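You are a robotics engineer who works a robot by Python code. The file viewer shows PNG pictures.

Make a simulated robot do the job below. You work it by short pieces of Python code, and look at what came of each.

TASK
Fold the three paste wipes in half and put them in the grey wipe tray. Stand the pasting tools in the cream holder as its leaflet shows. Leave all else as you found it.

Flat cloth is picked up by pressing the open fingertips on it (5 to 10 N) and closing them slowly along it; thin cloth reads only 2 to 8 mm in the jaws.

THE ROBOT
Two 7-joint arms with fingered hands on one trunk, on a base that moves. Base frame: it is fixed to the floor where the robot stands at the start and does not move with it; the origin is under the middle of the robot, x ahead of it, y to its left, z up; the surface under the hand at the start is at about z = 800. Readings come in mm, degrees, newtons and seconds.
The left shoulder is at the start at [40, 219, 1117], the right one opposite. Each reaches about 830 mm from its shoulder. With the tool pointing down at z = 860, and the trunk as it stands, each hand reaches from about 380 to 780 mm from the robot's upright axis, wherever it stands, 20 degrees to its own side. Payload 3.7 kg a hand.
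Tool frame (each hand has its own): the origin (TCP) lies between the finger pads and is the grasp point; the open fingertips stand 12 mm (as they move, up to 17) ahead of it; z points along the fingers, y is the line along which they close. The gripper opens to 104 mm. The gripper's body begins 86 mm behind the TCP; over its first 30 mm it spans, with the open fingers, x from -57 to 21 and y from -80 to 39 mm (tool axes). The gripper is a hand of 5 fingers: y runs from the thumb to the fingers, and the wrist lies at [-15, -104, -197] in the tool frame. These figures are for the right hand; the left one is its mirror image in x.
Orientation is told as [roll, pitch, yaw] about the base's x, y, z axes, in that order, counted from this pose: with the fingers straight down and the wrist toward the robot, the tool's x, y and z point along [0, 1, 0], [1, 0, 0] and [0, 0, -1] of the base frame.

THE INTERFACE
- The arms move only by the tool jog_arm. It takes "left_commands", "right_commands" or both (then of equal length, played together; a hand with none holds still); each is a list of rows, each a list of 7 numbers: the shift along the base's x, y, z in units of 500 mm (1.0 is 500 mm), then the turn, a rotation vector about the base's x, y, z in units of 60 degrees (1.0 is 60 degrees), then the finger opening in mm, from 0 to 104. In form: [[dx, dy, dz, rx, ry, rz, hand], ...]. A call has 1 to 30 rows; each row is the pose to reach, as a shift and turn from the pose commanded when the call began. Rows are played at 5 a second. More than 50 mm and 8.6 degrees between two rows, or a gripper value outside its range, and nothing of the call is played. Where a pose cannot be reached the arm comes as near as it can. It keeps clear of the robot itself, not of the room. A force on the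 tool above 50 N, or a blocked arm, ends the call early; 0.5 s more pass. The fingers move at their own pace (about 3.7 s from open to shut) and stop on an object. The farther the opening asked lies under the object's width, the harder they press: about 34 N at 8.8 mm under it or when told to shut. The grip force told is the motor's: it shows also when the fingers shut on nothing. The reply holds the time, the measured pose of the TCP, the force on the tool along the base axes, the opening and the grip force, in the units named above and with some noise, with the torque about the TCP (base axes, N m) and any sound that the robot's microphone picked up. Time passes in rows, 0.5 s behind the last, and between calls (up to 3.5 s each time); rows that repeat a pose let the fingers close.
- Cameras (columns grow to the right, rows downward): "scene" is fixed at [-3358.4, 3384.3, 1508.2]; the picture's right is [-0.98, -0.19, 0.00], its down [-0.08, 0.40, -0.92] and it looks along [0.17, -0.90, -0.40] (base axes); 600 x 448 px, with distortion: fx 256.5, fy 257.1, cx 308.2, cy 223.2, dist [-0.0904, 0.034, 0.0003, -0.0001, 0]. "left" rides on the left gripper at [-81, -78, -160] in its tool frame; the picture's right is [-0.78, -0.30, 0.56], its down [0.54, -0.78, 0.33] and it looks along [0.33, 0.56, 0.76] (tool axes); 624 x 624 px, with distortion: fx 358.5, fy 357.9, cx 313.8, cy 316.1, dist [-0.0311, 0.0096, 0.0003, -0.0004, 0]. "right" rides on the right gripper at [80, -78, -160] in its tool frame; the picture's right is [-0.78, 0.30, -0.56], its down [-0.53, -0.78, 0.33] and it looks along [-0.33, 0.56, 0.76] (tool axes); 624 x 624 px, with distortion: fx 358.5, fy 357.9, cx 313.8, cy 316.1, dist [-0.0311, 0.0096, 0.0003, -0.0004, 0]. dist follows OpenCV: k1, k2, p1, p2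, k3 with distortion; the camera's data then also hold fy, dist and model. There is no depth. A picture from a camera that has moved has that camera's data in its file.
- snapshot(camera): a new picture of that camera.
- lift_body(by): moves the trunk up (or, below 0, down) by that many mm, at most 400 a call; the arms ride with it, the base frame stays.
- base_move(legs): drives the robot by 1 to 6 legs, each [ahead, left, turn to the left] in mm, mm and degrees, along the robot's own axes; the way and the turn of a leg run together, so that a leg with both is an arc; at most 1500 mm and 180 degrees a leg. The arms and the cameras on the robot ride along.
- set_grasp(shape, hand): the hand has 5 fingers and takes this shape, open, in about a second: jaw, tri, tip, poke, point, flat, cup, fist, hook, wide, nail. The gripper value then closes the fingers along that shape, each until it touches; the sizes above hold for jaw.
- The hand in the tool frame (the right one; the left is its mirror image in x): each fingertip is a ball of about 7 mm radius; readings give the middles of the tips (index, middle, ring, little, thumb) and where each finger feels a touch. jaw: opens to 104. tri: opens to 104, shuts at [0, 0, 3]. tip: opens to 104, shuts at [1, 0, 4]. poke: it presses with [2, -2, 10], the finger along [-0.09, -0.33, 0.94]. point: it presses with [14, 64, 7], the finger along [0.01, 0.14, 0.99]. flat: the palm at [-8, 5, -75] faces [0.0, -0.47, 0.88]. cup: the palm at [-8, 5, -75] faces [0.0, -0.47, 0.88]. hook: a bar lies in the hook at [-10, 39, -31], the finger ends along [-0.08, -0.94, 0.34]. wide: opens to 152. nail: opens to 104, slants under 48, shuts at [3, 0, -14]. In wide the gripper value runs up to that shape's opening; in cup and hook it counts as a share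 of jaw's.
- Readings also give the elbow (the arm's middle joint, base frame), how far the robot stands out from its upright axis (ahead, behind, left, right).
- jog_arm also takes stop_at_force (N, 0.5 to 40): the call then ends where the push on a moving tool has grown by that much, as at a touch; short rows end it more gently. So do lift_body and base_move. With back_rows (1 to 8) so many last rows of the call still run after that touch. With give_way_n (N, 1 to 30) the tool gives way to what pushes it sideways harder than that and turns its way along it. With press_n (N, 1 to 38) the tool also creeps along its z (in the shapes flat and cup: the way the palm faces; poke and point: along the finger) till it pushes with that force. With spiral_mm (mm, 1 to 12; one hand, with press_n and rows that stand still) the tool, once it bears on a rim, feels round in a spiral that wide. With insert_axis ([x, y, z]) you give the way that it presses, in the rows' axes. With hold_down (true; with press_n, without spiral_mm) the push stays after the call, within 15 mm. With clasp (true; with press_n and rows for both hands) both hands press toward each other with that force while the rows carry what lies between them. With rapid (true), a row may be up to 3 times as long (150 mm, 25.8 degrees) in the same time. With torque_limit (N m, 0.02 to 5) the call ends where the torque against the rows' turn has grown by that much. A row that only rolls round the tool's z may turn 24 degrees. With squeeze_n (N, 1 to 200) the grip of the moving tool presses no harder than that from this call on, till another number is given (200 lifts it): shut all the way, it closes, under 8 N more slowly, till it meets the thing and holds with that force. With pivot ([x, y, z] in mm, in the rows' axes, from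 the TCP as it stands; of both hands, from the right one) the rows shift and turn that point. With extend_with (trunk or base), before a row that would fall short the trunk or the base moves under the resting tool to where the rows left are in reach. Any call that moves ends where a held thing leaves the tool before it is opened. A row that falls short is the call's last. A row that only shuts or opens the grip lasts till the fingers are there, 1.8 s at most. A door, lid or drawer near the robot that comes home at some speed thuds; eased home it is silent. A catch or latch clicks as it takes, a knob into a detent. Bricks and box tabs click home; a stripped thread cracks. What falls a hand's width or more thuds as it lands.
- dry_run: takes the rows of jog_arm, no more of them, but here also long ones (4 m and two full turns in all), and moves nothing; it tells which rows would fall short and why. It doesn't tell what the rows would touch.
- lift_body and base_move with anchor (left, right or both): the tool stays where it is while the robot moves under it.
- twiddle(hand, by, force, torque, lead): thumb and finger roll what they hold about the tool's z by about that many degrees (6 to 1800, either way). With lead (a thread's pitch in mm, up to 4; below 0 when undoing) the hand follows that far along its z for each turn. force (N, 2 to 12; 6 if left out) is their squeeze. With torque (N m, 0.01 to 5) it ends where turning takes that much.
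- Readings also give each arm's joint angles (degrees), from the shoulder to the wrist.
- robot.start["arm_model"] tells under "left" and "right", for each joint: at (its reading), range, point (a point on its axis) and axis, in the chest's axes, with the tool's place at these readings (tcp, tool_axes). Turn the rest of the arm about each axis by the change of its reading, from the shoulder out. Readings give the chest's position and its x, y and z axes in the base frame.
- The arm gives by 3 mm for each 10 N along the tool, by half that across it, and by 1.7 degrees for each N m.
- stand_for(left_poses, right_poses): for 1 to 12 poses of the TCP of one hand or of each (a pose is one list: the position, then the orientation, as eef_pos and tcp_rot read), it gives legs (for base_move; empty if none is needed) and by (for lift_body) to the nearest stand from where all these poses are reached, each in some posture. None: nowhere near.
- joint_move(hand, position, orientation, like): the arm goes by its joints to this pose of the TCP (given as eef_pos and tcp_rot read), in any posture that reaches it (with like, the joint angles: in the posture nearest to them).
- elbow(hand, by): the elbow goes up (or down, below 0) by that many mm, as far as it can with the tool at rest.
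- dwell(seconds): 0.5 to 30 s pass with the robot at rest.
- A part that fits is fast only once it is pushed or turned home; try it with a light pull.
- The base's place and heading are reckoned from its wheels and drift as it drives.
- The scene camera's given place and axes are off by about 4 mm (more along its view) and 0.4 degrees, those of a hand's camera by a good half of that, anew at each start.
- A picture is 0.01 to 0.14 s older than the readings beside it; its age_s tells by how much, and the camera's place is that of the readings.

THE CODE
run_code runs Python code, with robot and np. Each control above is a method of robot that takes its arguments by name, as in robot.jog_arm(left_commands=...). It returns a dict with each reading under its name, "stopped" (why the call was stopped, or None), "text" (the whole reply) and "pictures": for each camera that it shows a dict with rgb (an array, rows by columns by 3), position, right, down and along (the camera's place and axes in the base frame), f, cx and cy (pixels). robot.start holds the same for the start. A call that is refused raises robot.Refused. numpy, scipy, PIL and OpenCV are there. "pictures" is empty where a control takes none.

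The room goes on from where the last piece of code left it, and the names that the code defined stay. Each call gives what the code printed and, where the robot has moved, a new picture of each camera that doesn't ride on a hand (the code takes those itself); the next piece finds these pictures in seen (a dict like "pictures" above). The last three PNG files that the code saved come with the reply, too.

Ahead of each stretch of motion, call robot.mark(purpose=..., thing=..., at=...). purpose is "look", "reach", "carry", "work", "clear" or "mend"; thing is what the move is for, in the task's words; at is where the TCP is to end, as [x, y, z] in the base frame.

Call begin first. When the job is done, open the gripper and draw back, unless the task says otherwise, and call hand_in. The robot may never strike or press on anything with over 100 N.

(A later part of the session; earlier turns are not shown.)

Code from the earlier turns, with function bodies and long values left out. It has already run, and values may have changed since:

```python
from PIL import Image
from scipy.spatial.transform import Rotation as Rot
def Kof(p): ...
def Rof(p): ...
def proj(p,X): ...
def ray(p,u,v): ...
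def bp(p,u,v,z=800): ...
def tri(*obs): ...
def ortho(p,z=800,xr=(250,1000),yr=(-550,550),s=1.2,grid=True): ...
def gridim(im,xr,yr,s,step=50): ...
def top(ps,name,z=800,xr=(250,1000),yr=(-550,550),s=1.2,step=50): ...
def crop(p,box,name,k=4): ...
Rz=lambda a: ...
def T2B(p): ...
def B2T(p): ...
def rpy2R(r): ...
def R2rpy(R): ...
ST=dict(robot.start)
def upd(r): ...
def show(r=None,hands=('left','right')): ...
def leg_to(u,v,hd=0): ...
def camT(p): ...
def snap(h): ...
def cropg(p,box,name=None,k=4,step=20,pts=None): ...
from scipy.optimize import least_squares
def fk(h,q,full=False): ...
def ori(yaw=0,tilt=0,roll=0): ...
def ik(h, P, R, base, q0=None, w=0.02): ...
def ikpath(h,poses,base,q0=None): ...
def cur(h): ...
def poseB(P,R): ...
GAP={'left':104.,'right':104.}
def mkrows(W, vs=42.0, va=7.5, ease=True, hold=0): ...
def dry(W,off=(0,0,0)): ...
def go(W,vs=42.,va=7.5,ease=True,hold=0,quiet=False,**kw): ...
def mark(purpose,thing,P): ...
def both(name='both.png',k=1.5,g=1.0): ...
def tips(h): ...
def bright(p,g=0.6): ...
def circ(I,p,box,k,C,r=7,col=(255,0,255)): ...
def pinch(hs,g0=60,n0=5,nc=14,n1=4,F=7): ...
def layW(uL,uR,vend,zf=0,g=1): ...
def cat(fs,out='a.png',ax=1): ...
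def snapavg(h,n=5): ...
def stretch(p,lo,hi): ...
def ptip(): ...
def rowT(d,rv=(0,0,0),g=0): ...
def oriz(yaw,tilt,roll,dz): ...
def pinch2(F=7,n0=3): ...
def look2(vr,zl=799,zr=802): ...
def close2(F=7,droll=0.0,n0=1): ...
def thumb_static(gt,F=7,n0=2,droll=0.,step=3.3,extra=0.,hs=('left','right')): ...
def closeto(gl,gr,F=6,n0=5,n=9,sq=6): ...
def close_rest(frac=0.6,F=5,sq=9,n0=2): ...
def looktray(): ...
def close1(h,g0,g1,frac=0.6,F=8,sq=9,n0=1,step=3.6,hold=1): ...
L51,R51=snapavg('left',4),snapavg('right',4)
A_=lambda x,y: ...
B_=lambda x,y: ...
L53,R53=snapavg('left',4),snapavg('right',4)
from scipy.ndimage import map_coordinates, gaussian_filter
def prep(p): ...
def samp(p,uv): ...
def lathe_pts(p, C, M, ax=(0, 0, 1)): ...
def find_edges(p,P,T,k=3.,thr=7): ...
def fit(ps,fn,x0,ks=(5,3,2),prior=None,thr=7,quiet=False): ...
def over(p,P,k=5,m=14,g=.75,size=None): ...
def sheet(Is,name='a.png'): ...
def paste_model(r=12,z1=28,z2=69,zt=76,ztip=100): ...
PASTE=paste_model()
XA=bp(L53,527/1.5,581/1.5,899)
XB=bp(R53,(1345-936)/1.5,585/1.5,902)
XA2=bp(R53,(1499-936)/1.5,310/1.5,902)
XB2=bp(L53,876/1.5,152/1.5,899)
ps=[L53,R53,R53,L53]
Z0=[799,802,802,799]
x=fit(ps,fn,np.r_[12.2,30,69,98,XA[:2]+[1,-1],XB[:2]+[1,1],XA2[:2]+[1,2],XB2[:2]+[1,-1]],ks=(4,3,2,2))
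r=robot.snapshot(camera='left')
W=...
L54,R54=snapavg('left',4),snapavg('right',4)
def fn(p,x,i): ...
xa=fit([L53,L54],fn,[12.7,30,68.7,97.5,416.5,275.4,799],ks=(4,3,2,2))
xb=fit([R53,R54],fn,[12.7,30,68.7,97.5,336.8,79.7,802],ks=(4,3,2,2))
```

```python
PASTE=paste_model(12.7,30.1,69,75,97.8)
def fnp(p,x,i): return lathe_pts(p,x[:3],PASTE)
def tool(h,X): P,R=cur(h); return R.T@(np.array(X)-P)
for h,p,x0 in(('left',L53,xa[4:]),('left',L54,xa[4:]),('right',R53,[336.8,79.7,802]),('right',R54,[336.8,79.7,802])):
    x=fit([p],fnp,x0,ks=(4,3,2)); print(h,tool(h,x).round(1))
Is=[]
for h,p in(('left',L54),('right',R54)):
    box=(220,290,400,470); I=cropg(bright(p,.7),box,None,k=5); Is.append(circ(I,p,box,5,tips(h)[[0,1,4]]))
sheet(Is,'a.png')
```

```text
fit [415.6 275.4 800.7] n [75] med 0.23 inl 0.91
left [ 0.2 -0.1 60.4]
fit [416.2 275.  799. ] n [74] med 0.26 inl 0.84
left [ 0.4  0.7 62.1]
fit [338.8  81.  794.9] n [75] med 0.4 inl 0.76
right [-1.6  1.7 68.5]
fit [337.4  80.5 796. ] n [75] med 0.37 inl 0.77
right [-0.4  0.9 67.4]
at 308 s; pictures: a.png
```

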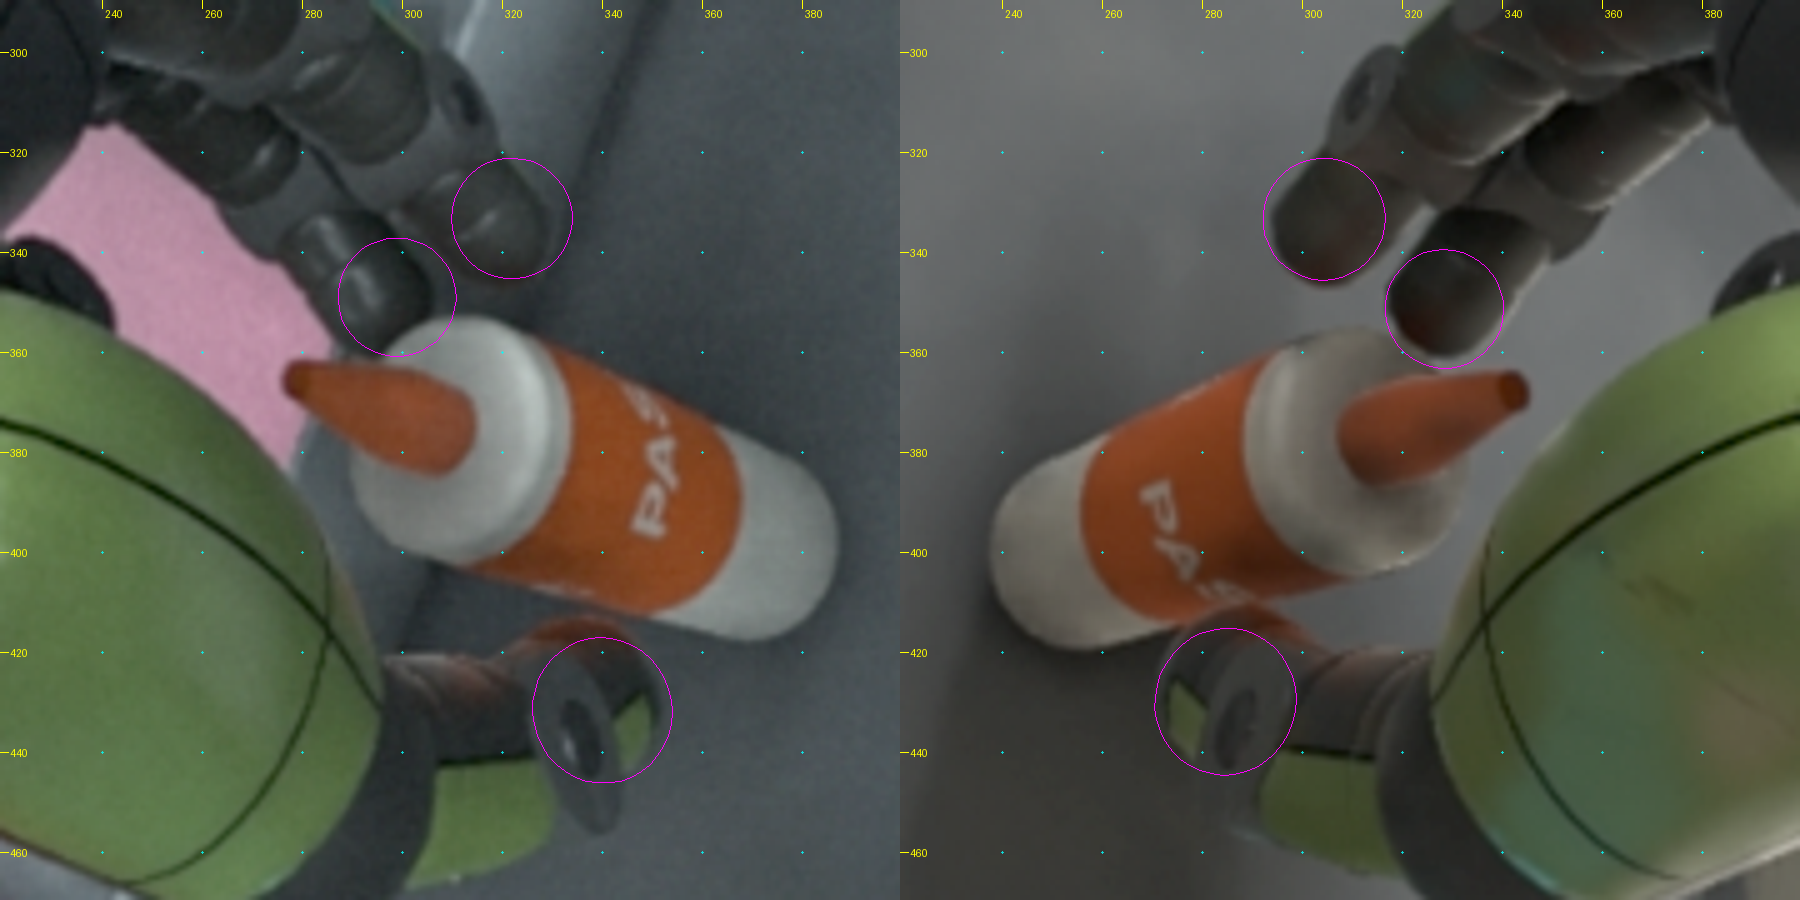

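```python
def grip(D,g0,g1,n=4,hold=3,sq=10):
    cmd={}
    for h,d in D.items():
        gs=np.linspace(g0,g1,n+1)[1:]; rows=[rowT(d,g=float(g)) for g in gs]; cmd[h+'_commands']=rows+[rows[-1]]*hold; GAP[h]=g1
    r=upd(robot.jog_arm(**cmd,squeeze_n=sq)); show(r,list(D))
    for h in D: print(h,np.array(ST[h+'_fingertips'])[[0,1,4]].tolist())
    return r
mark('reach','paste bottle',(415,274,861))
grip({'left':(-0.8,-1.2,0),'right':(0.3,0.3,0)},40,12,n=6,hold=2)
L55,R55=snapavg('left',4),snapavg('right',4)
XS={}
for h,p,x0 in(('left',L55,[415.5,274.5,799]),('right',R55,[337.4,80.5,796])):
    x=fit([p],fnp,x0,ks=(4,3,2)); XS[h]=x; print(h,tool(h,x).round(1))
sheet([over(p,fnp(p,XS[h],0)[0],size=800,m=40) for p,h in((L55,'left'),(R55,'right'))],'b.png')
```

```text
t 310.4 stopped None
left T [415.9 273.9 861.1] rpyT [ -0.1   0.2 -45.1] F [ 0.7 -0.6  0.2] gap 20.7 grip 6.9 q [49.4, 65.0, -56.4, 131.9, 64.4, -62.1, 18.0]
right T [336.9  79.7 863.8] rpyT [ 0.   0.  74.1] F [ 0.3  0.6 -0.1] gap 21.1 grip 7.4 q [89.2, 42.4, -102.1, 135.3, 64.6, -47.3, 26.7]
base T [ 31.5 103.1] -0.3 chest z 1114.7
  > left_touch: [[-7.3, 13.6, 4.0], [5.3, 11.2, 3.3], -, -, [0.2, -10.0, 2.9]]
  > right_touch: [[7.3, 13.4, 4.0], [-5.9, 13.5, 3.0], -, -, [0.0, -9.8, 2.7]]
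  > left joints allow a turn about the tool's z of: [200.0, -130.0]
  > right joints allow a turn about the tool's z of: [120.0, -210.0]
  > stops so far: 1
left [[-9.2, 17.5, 3.7], [9.4, 17.0, 2.6], [-0.3, -16.4, 1.4]]
right [[9.6, 19.0, 4.1], [-9.3, 17.3, 2.6], [-0.1, -14.9, 0.8]]
fit [418.9 275.  794.7] n [47] med 0.56 inl 0.57
left [ 3.   1.6 66.4]
fit [337.1  80.3 802.6] n [49] med 0.48 inl 0.57
right [-0.1  0.6 61.2]
at 310 s; pictures: scene, b.png
```

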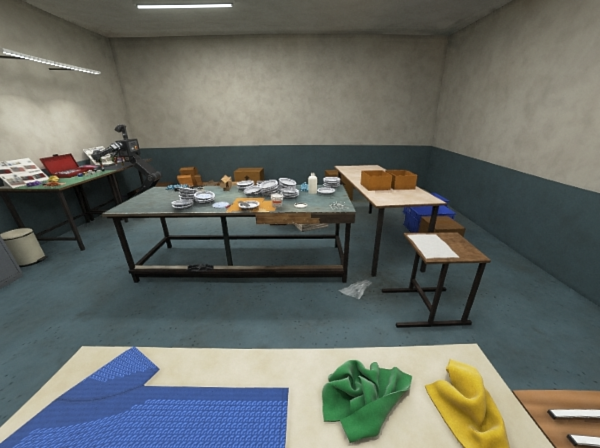

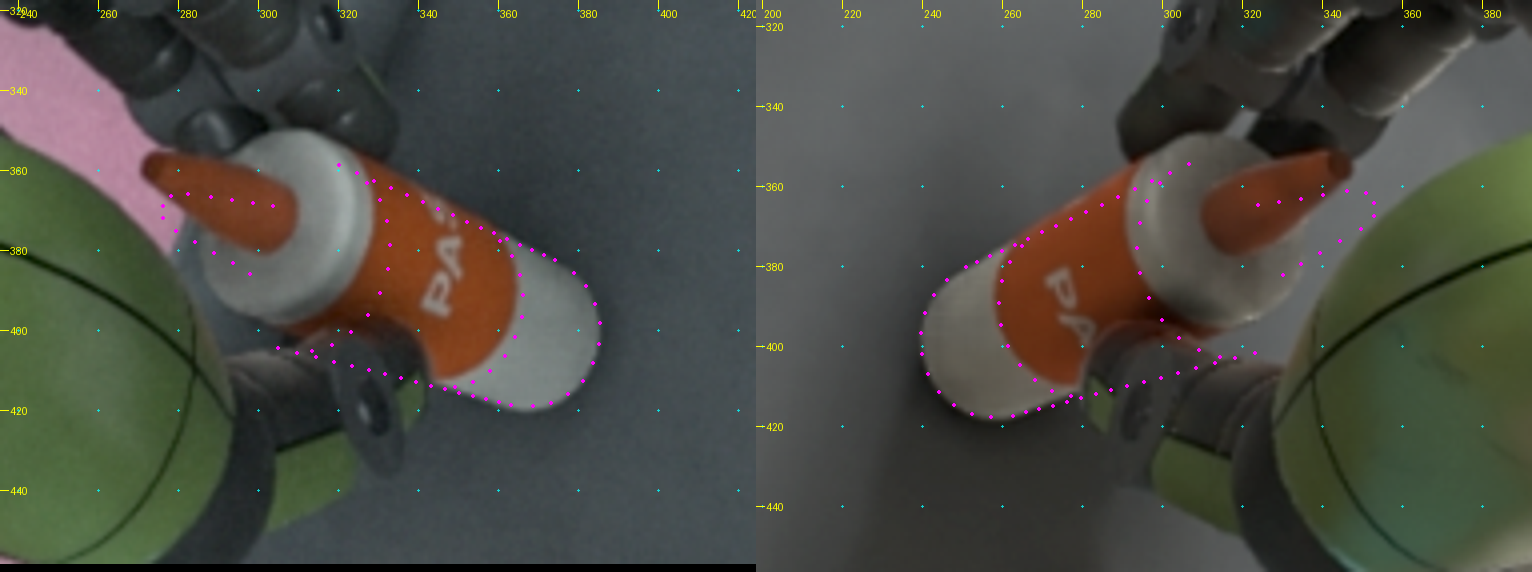

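```python
mark('carry','paste bottle',(490,262,965))
W={'left':[((416,274,905),ori(-45),12),((440,270,950),ori(-36),12),((490,262,965),ori(-18),12)],
   'right':[((337,80,908),ori(74),12),((380,70,952),ori(62),12),((450,45,968),ori(42),12)]}
go(W,vs=30)
print(np.array(ST['left_fingertips'])[[0,1,4]].tolist(),np.array(ST['right_fingertips'])[[0,1,4]].tolist())
L56,R56=snapavg('left',4),snapavg('right',4)
def heldfit(h,p,M,x0,z0=None,ks=(8,5,3,2),wz=0.7,quiet=False):
    # x: base centre in tool frame (3), slopes of the axis dx,dy per unit of height
    P,R=cur(h)
    def fn(p,x,i): return lathe_pts(p,P+R@x[:3],M,R@np.array([x[3],x[4],-1]))
    x=fit([p],fn,x0,ks=ks,prior=None if z0 is None else (lambda y:wz*(y[2]-z0)*3),quiet=quiet)
    return x,fn(p,x,0)[0]
HX={}
Is=[]
for h,p,x0 in(('left',L56,[0.5,-0.5,62.1,0,0.05]),('right',R56,[-0.4,-0.5,67.4,0,0.05])):
    HX[h],pts=heldfit(h,p,PASTE,x0,x0[2]); Is.append(over(p,pts,size=800,m=40))
sheet(Is,'a.png')
```

```text
t 313.0 stopped None
left T [489.9 263.3 963.6] rpyT [  0.   -0.2 -17.8] F [ 0.8 -0.2 -0.3] gap 17.6 grip 10.1 q [69.3, 50.3, -55.3, 124.0, 60.6, -87.7, 46.6]
right T [450.5  46.1 967.6] rpyT [ 0.1  0.1 42.1] F [ 0.1  0.4 -0.8] gap 20.3 grip 10.4 q [104.7, 43.5, -96.1, 123.9, 75.9, -59.1, 45.0]
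base T [ 31.5 103.1] -0.3 chest z 1114.8
  > left_touch: [[-7.3, 13.0, 4.3], [5.1, 13.1, 2.8], -, -, [-0.8, -9.6, 3.4]]
  > right_touch: [[6.7, 13.9, 2.8], [-5.7, 12.3, 2.9], -, -, [0.5, -9.2, 2.3]]
  > left joints allow a turn about the tool's z of: [210.0, -150.0]
  > right joints allow a turn about the tool's z of: [170.0, -200.0]
  > stops so far: 1
[[-9.2, 17.5, 3.7], [9.4, 17.0, 2.6], [-0.5, -16.5, 2.7]] [[8.7, 18.5, 4.0], [-9.2, 17.4, 4.2], [-0.1, -14.9, 0.8]]
fit [ 2.7  0.5 62.2 -0.   0.1] n [68] med 0.19 inl 0.87
fit [ 1.6  1.6 65.2 -0.   0.1] n [70] med 0.21 inl 0.87
at 313 s; pictures: scene, a.png
```

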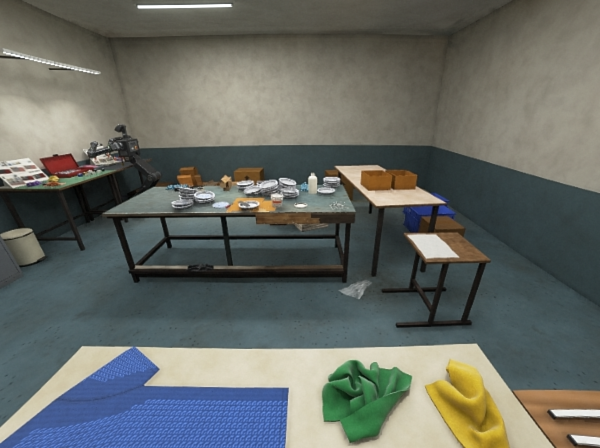

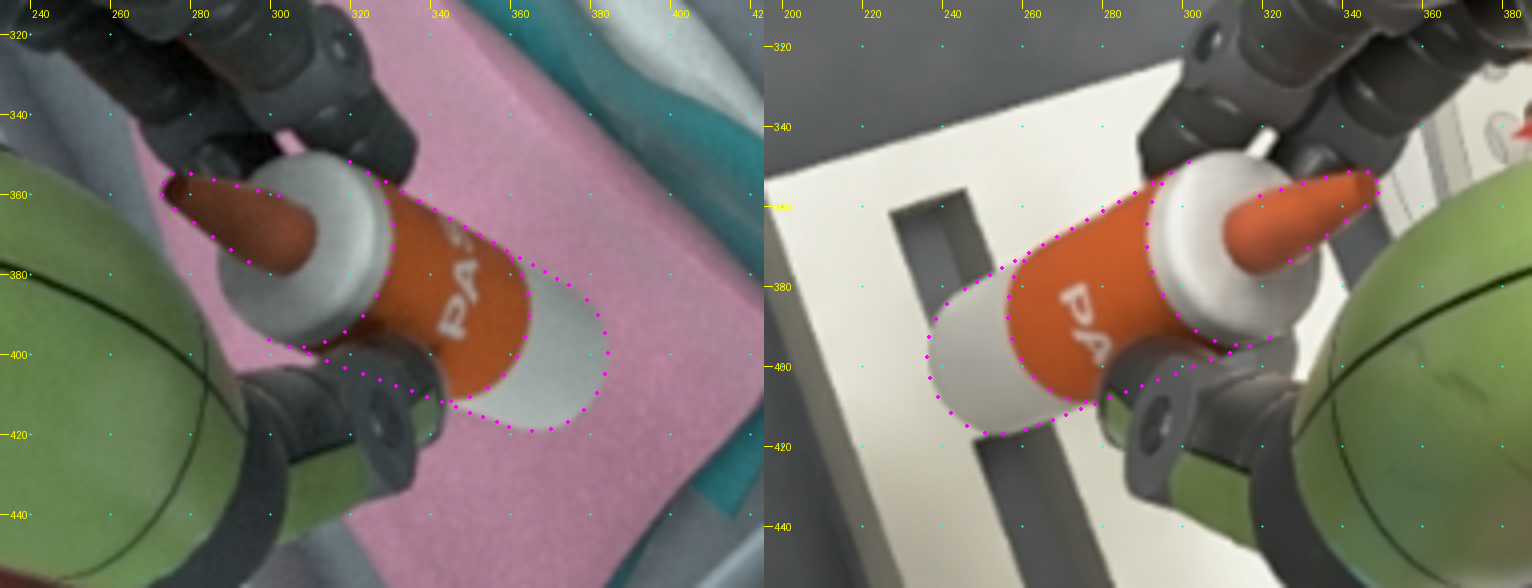

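```python
np.set_printoptions(precision=2,suppress=True,linewidth=170)
print(HX)
# holder params: pitch, r_small, b_blue, b_red, r_big, a_front, slot half width, 6 slot ends, b_jar1, b_jar2, r_jar, a_back, a_frontedge, b_left, b_right
HP0=np.array([46.7,13.6,-191,-248,19.1,-69,10.1, 16.3,-15.7,-37.2,-83.9,-105.5,-166, -196.5,-245.5,15.1, 34.3,-103.5,27.5,-273])
def holes(H):
    return {'p1':(0,0,H[1]),'p2':(0,-H[0],H[1]),'p3':(0,-2*H[0],H[1]),'p4':(0,-3*H[0],H[1]),'blue':(0,H[2],H[4]),'red':(0,H[3],H[4]),'j1':(H[5],H[13],H[15]),'j2':(H[5],H[14],H[15])}
def slots(H): return {'yellow':(H[7],H[8]),'green':(H[9],H[10]),'purple':(H[11],H[12])}
def holder_local(H,skip=()):
    P=[];T=[];N=[]
    for k,(a,b,r) in holes(H).items():
        if k in skip: continue
        for t in np.linspace(0,2*np.pi,24,endpoint=False):
            P.append((a+r*np.cos(t),b+r*np.sin(t),0)); T.append((-np.sin(t),np.cos(t),0)); N.append((np.cos(t),np.sin(t),0))
    def rect(a0,a1,b0,b1,sg,na,nb):
        for t in (np.arange(nb)+1)/(nb+1):
            for a,s in((a0,-1),(a1,1)): P.append((a,b0+t*(b1-b0),0)); T.append((0,1,0)); N.append((sg*s,0,0))
        for t in (np.arange(na)+1)/(na+1):
            for b,s in((b0,-1),(b1,1)): P.append((a0+t*(a1-a0),b,0)); T.append((1,0,0)); N.append((0,sg*s,0))
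    for k,(b1,b0) in slots(H).items():
        if k not in skip: rect(H[5]-H[6],H[5]+H[6],b0,b1,1,4,7)
    rect(H[17],H[16],H[19],H[18],-1,12,28)
    return np.array(P,float),np.array(T,float),np.array(N,float)
def hrot(x): return Rot.from_euler('zyx',[x[3],x[4],x[5]],degrees=True).as_matrix()
def holder_edges(p,x,H,k,skip=()):
    P,T,N=holder_local(H,skip); R=hrot(x); P=P@R.T+x[:3]; T=T@R.T; N=N@R.T
    uv=proj(p,P); t=proj(p,P+.2*T)-uv; t/=np.linalg.norm(t,axis=1,keepdims=True)+1e-9; n=np.stack([t[:,1],-t[:,0]],1)
    n*=np.sign(((proj(p,P+.2*N)-uv)*n).sum(1)+1e-12)[:,None]   # toward the bright top
    s=np.arange(-k-2.5,k+2.51,.25); v=np.mean([samp(p,uv[:,None]+s[None,:,None]*n[:,None]+o*t[:,None]) for o in(-.8,0,.8)],0); L=v.mean(2)
    g=L[:,4:]-L[:,:-4]; ss=s[2:-2]; g2=g[:,8:-8]; i=np.argmax(g2,1)+8; ar=np.arange(len(i))
    a,b,c=g[ar,i-1],g[ar,i],g[ar,i+1]; off=ss[i]+.25*np.clip(.5*(a-c)/np.minimum(a-2*b+c,-1e-6),-1,1)
    hi=v[ar,i+2+8]; lo=v[ar,i+2-8]
    ok=(b>6)&(i>8)&(i<len(ss)-9)&(uv.min(1)>6)&(uv.max(1)<617)&(np.ptp(hi,axis=1)<24)&(np.ptp(lo,axis=1)<24)&(hi.mean(1)>150)
    return uv+off[:,None]*n,n,ok
def hres(p,x,H,E,skip=()):
    q,n,ok=E; P=holder_local(H,skip)[0]@hrot(x).T+x[:3]; return ((proj(p,P)-q)*n).sum(1)[ok]
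def hfit(p,x0,H,ks=(10,6,3,2),skip=(),quiet=False):
    x=np.array(x0,float)
    for k in ks:
        E=holder_edges(p,x,H,k,skip)
        s=least_squares(lambda y:np.r_[hres(p,y,H,E,skip),y[4:]*1.5,(y[2]-x0[2])*.1],x,loss='cauchy',f_scale=max(.5,k/4)); x=s.x
    if not quiet: print('holder',x.round(2),'n',E[2].sum(),'med',np.median(abs(s.fun)).round(2),'inl',(abs(s.fun)<.7).mean().round(2))
    return x
VS=[(L51,[546.5,66.4,823,-1,0,0]),(R51,[556,70,828,-1,0,0]),(L53,[547,66,823,-1,0,0]),(R53,[555,68,824,-1,0,0]),(R56,[555,68,824,-1,0,0])]
XH=[hfit(p,x,HP0,ks=(16,10,6,3,2)) for p,x in VS]
sheet([over(p,holder_local(HP0)[0]@hrot(x).T+x[:3],size=640,m=5) for (p,_),x in zip(VS,XH)],'b.png')
```

```text
{'left': array([ 2.66,  0.5 , 62.17, -0.02,  0.05]), 'right': array([ 1.64,  1.61, 65.19, -0.  ,  0.06])}
holder [546.09  66.26 824.17  -0.75  -0.05   0.45] n 175 med 0.25 inl 0.87
holder [552.57  71.48 836.04   0.78  -1.15   2.84] n 182 med 0.22 inl 0.96
holder [543.26  68.63 827.24  -0.31   1.04   0.95] n 264 med 0.32 inl 0.91
holder [552.22  71.8  832.73   0.97  -1.02   1.52] n 123 med 0.25 inl 0.95
holder [551.53  71.78 833.53   0.08   0.32   1.11] n 201 med 0.37 inl 0.85
at 313 s; pictures: b.png
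```

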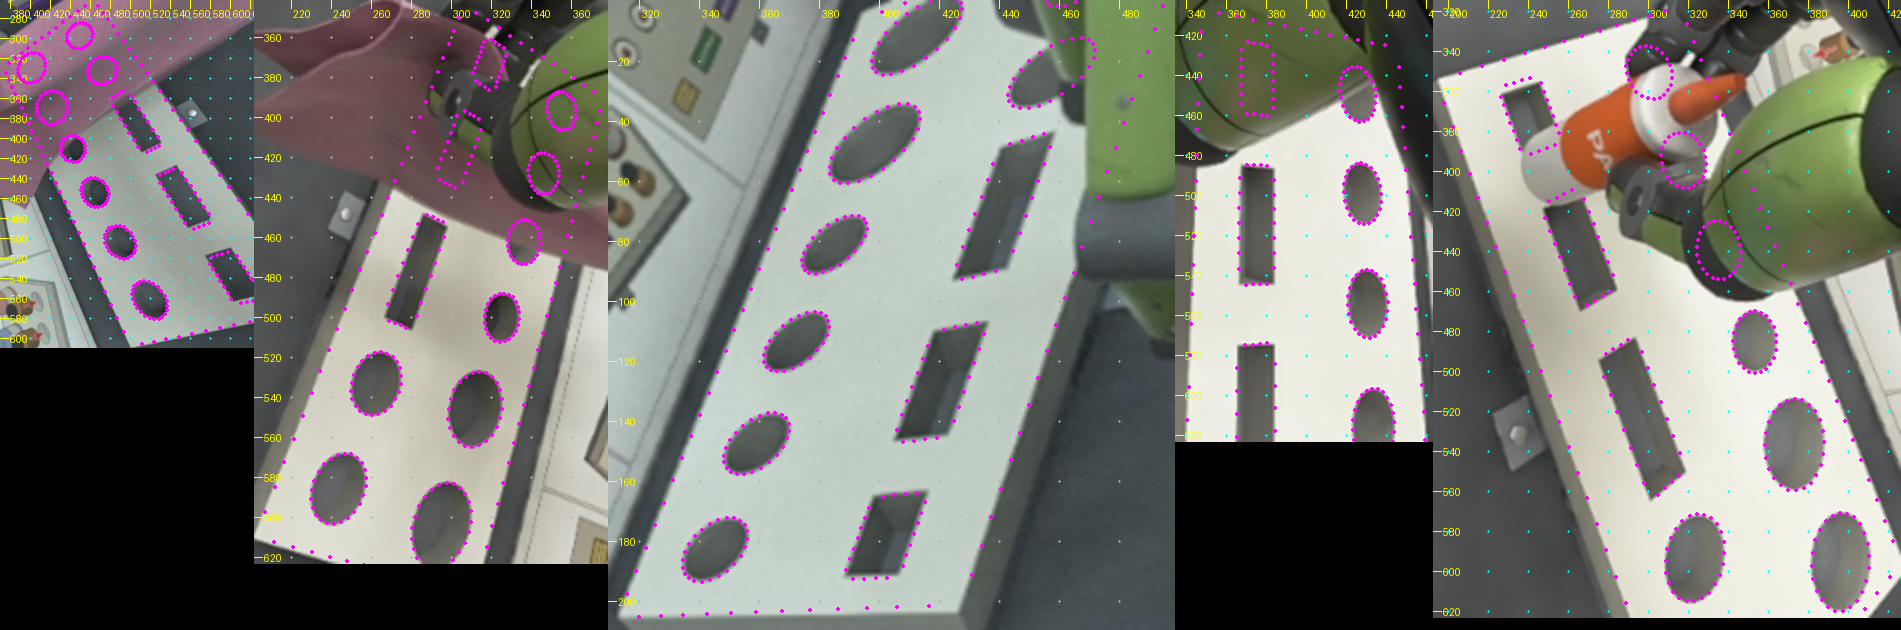

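```python
def hjoint(ps,XH,H,its=(4,3,2,2),fixscale=True):
    XH=np.array(XH); H=H.copy(); p0=H[0]
    for k in its:
        E=[holder_edges(p,x,H,k) for p,x in zip(ps,XH)]
        def res(y):
            Hh=y[:len(H)]; X=y[len(H):].reshape(-1,6)
            return np.concatenate([hres(p,x,Hh,e) for p,x,e in zip(ps,X,E)]+[X[:,4:].ravel()*1.0,[(Hh[0]-p0)*100]])
        s=least_squares(res,np.r_[H,XH.ravel()],loss='cauchy',f_scale=.5); H=s.x[:len(H)]; XH=s.x[len(H):].reshape(-1,6)
    print(H,'\n',XH,np.median(abs(s.fun))); return H,XH
HP,XH=hjoint([p for p,_ in VS],XH,HP0)
x=XH[2]; pts=np.array([[HP[17],HP[18],-z] for z in range(0,36,5)]+[[HP[16],HP[18],-z] for z in range(0,36,5)])@hrot(x).T+x[:3]
x=XH[4]; pts2=np.array([[HP[17],b,-z] for z in range(0,36,5) for b in (20,-60,-140,-220)])@hrot(x).T+x[:3]
sheet([over(L53,pts,size=1100,m=12),over(R56,pts2,size=900,m=12)],'a.png')
```

```text
[  46.7    13.39 -190.88 -247.77   19.    -69.12    9.88   14.04  -18.05  -39.89  -85.96 -107.82 -168.12 -198.93 -247.71   15.     35.02 -103.79   28.7  -276.39] 
 [[546.56  66.35 822.63  -0.94   0.43  -0.09]
 [558.41  71.96 828.01  -1.06  -0.73   0.31]
 [547.02  65.08 822.85  -0.81   0.1    0.36]
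 [555.67  71.92 829.73  -0.69  -1.08   0.05]
 [555.36  70.98 827.49  -0.63  -0.95  -0.12]] 0.08547459743137964
at 313 s; pictures: a.png
```

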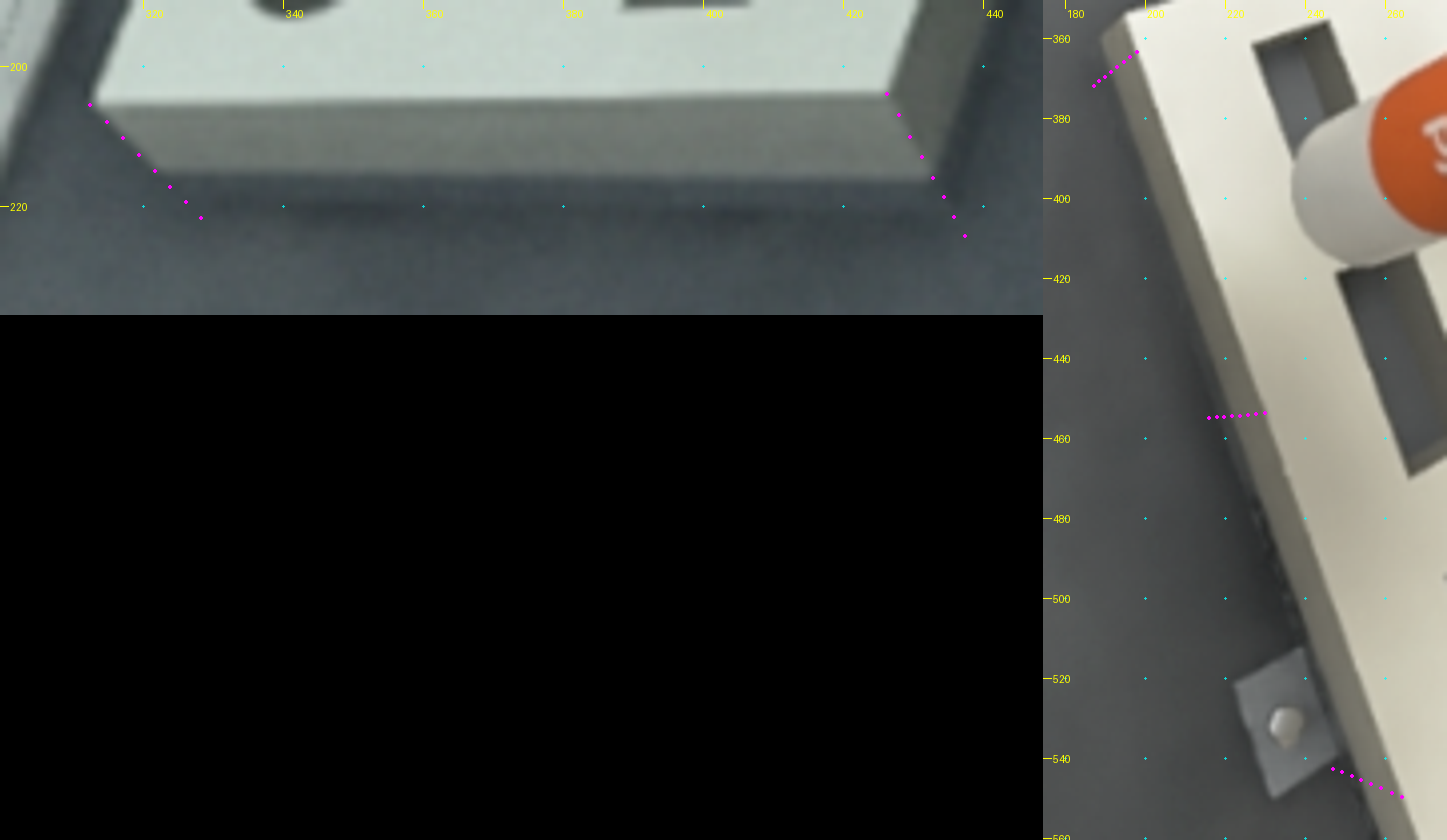

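```python
mark('carry','paste bottle',(478,60,964))
r=upd(robot.base_move(legs=[leg_to(20,-100)])); show(r)
L57,R57=snapavg('left',4),snapavg('right',4)
HL=hfit(L57,XH[0],HP); HR=hfit(R57,XH[4],HP)
Is=[]
for h,p in(('left',L57),('right',R57)):
    HX[h],pts=heldfit(h,p,PASTE,HX[h],HX[h][2],ks=(3,2))
sheet([cropg(bright(p,.75),(0,0,624,624),None,k=2,step=100,pts=holder_local(HP)[0]@hrot(x).T+x[:3]) for p,x in((L57,HL),(R57,HR))],'b.png')
```

```text
t 315.1 stopped None
left T [476.7  63.4 963.8] rpyT [  0.1  -0.2 -17.7] F [ 0.8 -0.7 -0.3] gap 17.9 grip 10.3 q [69.3, 50.3, -55.3, 124.0, 60.6, -87.7, 46.6]
right T [ 438.1 -153.8  967.5] rpyT [ 0.2  0.1 42.2] F [ 0.5  0.6 -0.6] gap 20.3 grip 9.9 q [104.7, 43.5, -96.1, 123.9, 75.9, -59.1, 45.0]
base T [ 24.6 -96.3] 0.0 chest z 1114.9
  > left_touch: [[-7.0, 12.8, 4.4], [5.5, 13.2, 2.9], -, -, [-1.3, -9.8, 2.5]]
  > right_touch: [[7.4, 14.2, 3.6], [-4.2, 13.2, 2.9], -, -, [0.4, -10.2, 2.7]]
  > stops so far: 1
holder [544.77  70.71 823.03  -0.98   0.3    0.47] n 286 med 0.07 inl 1.0
holder [554.34  73.5  827.58  -0.78  -1.02   0.02] n 267 med 0.09 inl 0.99
fit [ 1.3   0.55 62.23 -0.    0.05] n [70] med 0.28 inl 0.82
fit [ 1.75  1.79 65.11 -0.    0.06] n [69] med 0.23 inl 0.87
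at 315 s; pictures: scene
```

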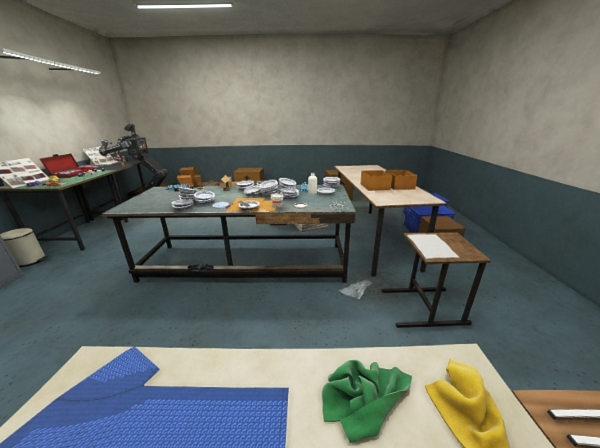

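```python
def hole_pos(x,name):
    if name in holes(HP): a,b,_=holes(HP)[name]
    else: a,b=HP[5],np.mean(slots(HP)[name])
    return hrot(x)@np.array([a,b,0])+x[:3]
def align(a,b):
    a=a/np.linalg.norm(a); b=b/np.linalg.norm(b); c=np.cross(a,b); s=np.linalg.norm(c)
    return np.eye(3) if s<1e-9 else Rot.from_rotvec(c/s*np.arctan2(s,a@b)).as_matrix()
def place_pose(hx,xh,name,R0,up):
    n=hrot(xh)[:,2]; R=align(R0@np.array([hx[3],hx[4],-1]),n)@R0
    return hole_pos(xh,name)+up*n-R@hx[:3],R
P,R=place_pose(HX['left'],HL,'p1',ori(-15),10); print(P,R2rpy(R))
mark('carry','paste bottle',P-[0,0,30])
go({'left':[(P+[-12,-1,40],R,12),(P,R,12)]},vs=24)
def look_place(h,M,name,xh0,skip=(),hx0=None):
    p=snapavg(h,4); xh=hfit(p,xh0,HP,ks=(6,3,2),skip=skip); hx0=HX[h] if hx0 is None else hx0
    hx,pts=heldfit(h,p,M,hx0,hx0[2],ks=(4,3,2)); HX[h]=hx
    P,R=cur(h); d=hrot(xh).T@(P+R@hx[:3]-hole_pos(xh,name)); ax=hrot(xh).T@R@np.array([hx[3],hx[4],-1])
    print('base - hole',d,'lean deg',np.degrees(ax[:2]/ax[2]))
    hp=holder_local(HP,skip)[0]@hrot(xh).T+xh[:3]; c=proj(p,P+R@[0,0,30])[0]; box=tuple(int(t) for t in(c[0]-100,c[1]-80,c[0]+100,c[1]+80))
    sheet([cropg(bright(p,.75),box,None,k=5,pts=np.vstack([pts,hp])),cropg(bright(p,.75),(0,0,624,624),None,k=1,step=100)],'a.png')
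    return p,xh
L58,HL2=look_place('left',PASTE,'p1',HL)
```

```text
[541.52  69.78 895.18] [  0.34  -2.23 -15.02]
t 316.7 stopped None
left T [541.5  71.4 895.1] rpyT [  0.1  -2.5 -15.2] F [ 0.8 -0.5 -0.3] gap 17.9 grip 10.2 q [61.8, 47.2, -59.1, 112.0, 49.1, -75.6, 42.3]
base T [ 24.6 -96.3] 0.0 chest z 1115.0
  > left_touch: [[-6.4, 13.0, 3.9], [4.9, 12.1, 3.2], -, -, [-0.4, -10.1, 3.6]]
  > right_touch: [[7.1, 13.2, 2.9], [-5.1, 12.9, 3.3], -, -, [1.2, -10.2, 4.3]]
  > left joints allow a turn about the tool's z of: [190.0, -140.0]
  > stops so far: 1
holder [543.63  70.53 824.05  -0.93   0.24   0.42] n 193 med 0.26 inl 0.99
fit [ 0.59  0.33 62.25  0.    0.05] n [69] med 0.2 inl 0.83
base - hole [0.93 0.84 8.88] lean deg [0.12 0.33]
at 317 s; pictures: scene, a.png
```

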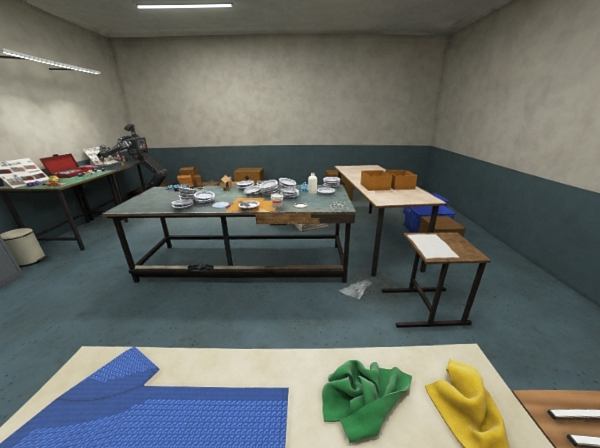

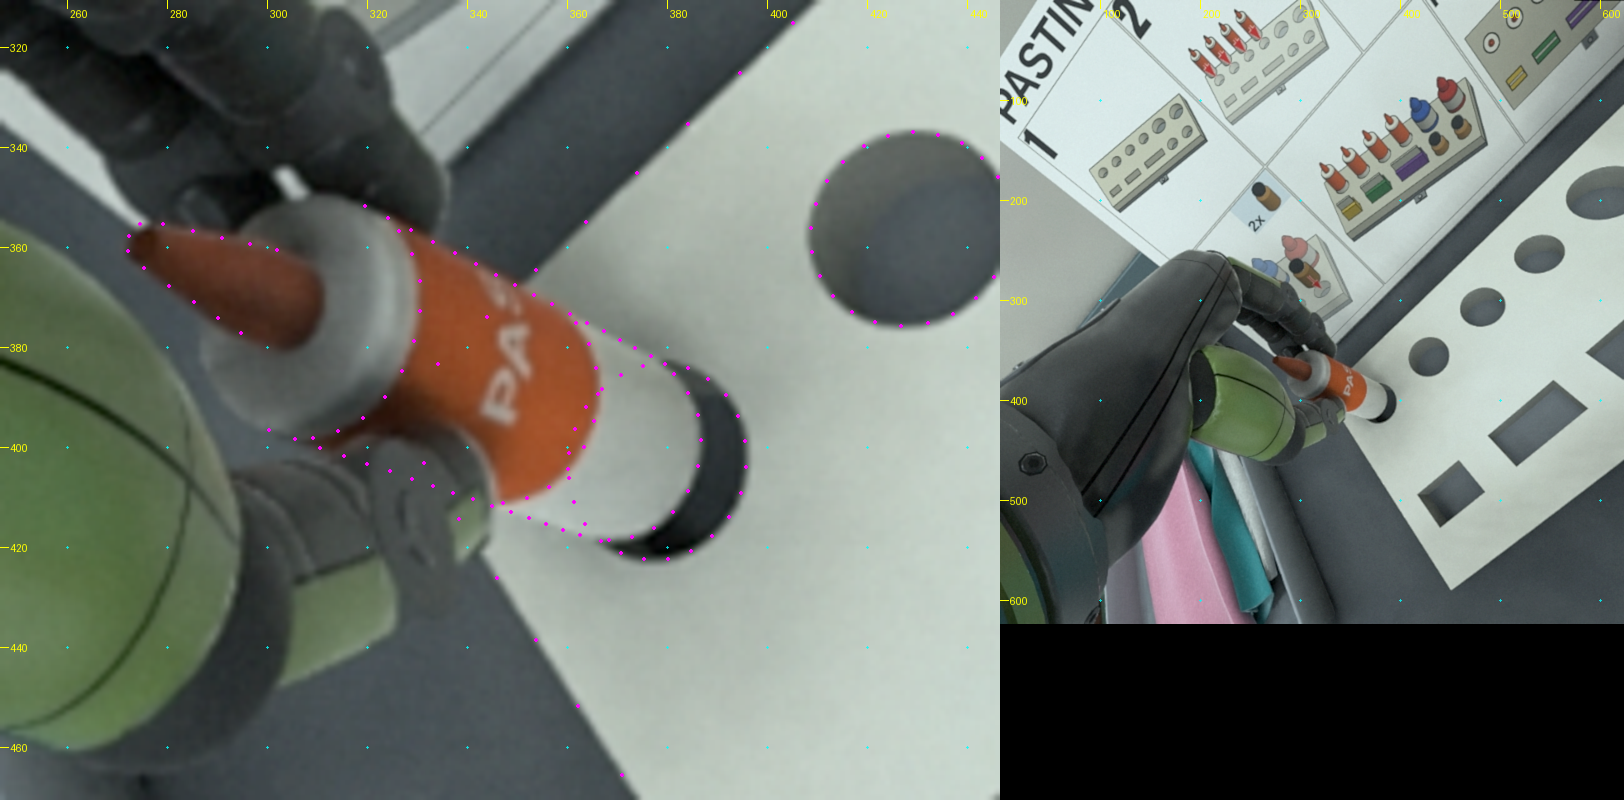

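```python
x=XH[2]; pts=np.array([[HP[17],HP[18],-z] for z in range(0,41,5)]+[[HP[16],HP[18],-z] for z in range(0,41,5)])@hrot(x).T+x[:3]
I1=cropg(stretch(L53,40,130),(300,150,480,240),None,k=8,pts=pts)
x=HR; pts2=np.array([[HP[17],b,-z] for z in range(0,41,5) for b in (HP[19],-200,-160,-90)])@hrot(x).T+x[:3]
I2=over(stretch(R57,40,150),pts2,size=720,g=1)
sheet([I1,I2],'a.png')
sheet([cropg(bright(p,.75),(0,0,624,624),None,k=1,step=100) for p in(L57,R57)],'b.png')
```

```text
at 317 s; pictures: a.png, b.png
```

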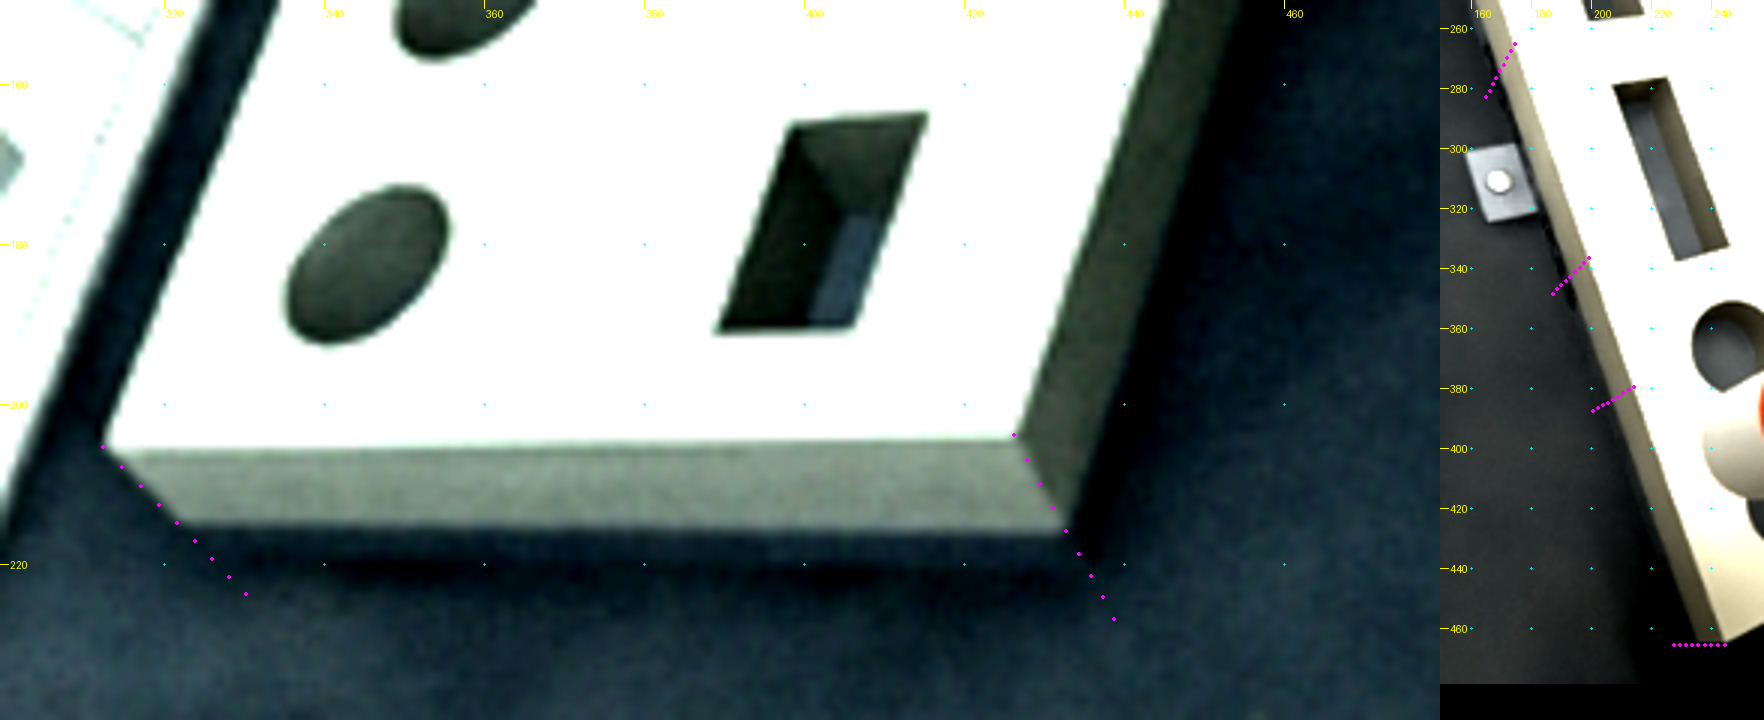

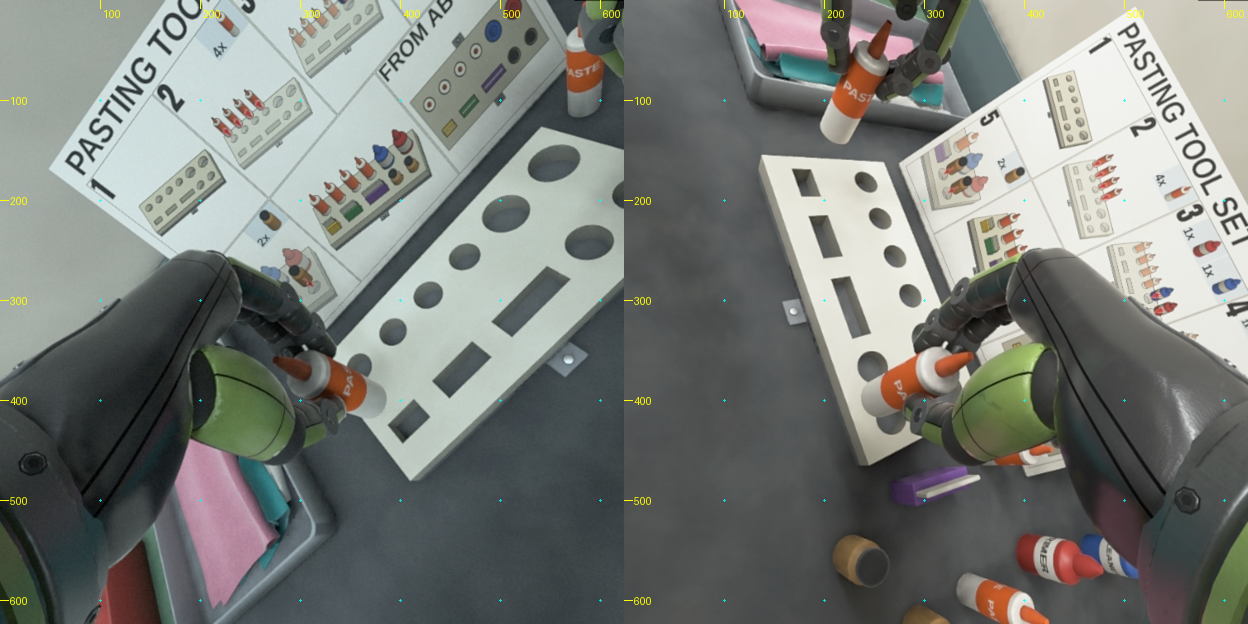

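```python
R58=snapavg('right',4); HR=hfit(R58,HR,HP,ks=(3,2))
def camH(p,x):
    q=dict(p); Rm=hrot(x); q['position']=Rm.T@(p['position']-x[:3])
    for k in('right','down','along'): q[k]=Rm.T@p[k]
    return q
def scaled(M,s): return {'sides':[(a*s,b*s,c*s,d*s,n) for a,b,c,d,n in M['sides']],'arcs':[(r*s,z*s,a,b,n) for r,z,a,b,n in M['arcs']]}
ps=[camH(L58,HL2),camH(R58,HR)]
def fn(p,x,i): return lathe_pts(p,x[:3],scaled(PASTE,x[5]),(x[3],x[4],1))
x=fit(ps,fn,[0.9,0.8,8.9,0,0,1],ks=(5,3,2,2)); print(x[5])
sheet([over(p,fn(p,x,0)[0],size=700,m=25) for p in ps],'a.png')
```

```text
holder [554.56  73.62 827.67  -0.83  -1.01  -0.03] n 254 med 0.07 inl 0.99
fit [2.68 1.74 5.23 0.   0.01 1.02] n [70, 72] med 0.22 inl 0.85
1.0155088959113912
at 317 s; pictures: a.png
```

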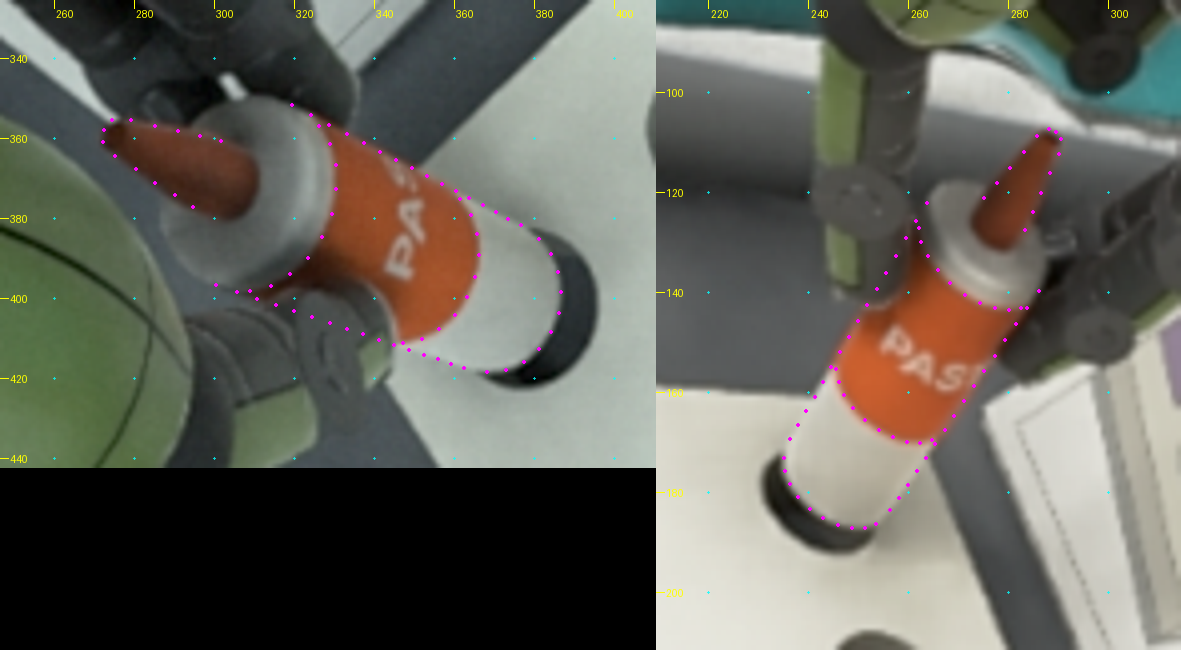

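```python
HP=HP/1.0155; DEPTH=19.7
def insert(h,d,xh,extra=0.6,F=3.5):
    # d: base - hole in holder axes
    Rm=hrot(xh); tot=d[2]+DEPTH+extra; zs=[max(0.,d[2]-5)*.6]
    z=zs[0]
    while z<tot-1e-6:
        below=z-d[2]
        st=2. if -4<below<1.5 else (1.5 if tot-z<4.5 else 4.)
        z=min(tot,z+st); zs.append(z)
    rows=[rowT(Rm@np.array([-d[0],-d[1],-z]),g=float(GAP[h])) for z in zs]
    r=upd(robot.jog_arm(**{h+'_commands':rows},stop_at_force=F)); show(r,[h]); return r
P0=cur('left')[0]
r=insert('left',np.array([2.64,1.71,5.15]),HL2); print(cur('left')[0]-P0)
HL2[2]+=3.4
L59,HL3=look_place('left',PASTE,'p1',HL2+[-1.5,-1,0,0,0,0],skip=('p1',))
```

```text
t 318.7 stopped None
left T [538.9  68.9 870.2] rpyT [  0.1  -2.5 -15.2] F [ 0.7 -0.6  1.1] gap 17.9 grip 10.1 q [58.7, 47.1, -60.2, 112.1, 45.9, -73.1, 43.2]
base T [ 24.6 -96.3] 0.0 chest z 1115.0
  > left_touch: [[-6.6, 13.3, 4.1], [5.5, 13.0, 2.6], -, -, [0.1, -10.2, 2.8]]
  > right_touch: [[7.9, 14.0, 4.4], [-5.5, 13.5, 2.8], -, -, [1.2, -10.0, 3.3]]
  > left joints allow a turn about the tool's z of: [190.0, -140.0]
  > stops so far: 1
[ -2.59  -2.47 -24.9 ]
holder [542.21  69.72 826.96  -0.9    0.19   0.43] n 180 med 0.27 inl 0.98
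fit [ 1.04 -0.07 62.26 -0.    0.05] n [57] med 0.29 inl 0.69
base - hole [ -0.4   -0.5  -18.96] lean deg [0.28 0.15]
at 319 s; pictures: scene, a.png
```

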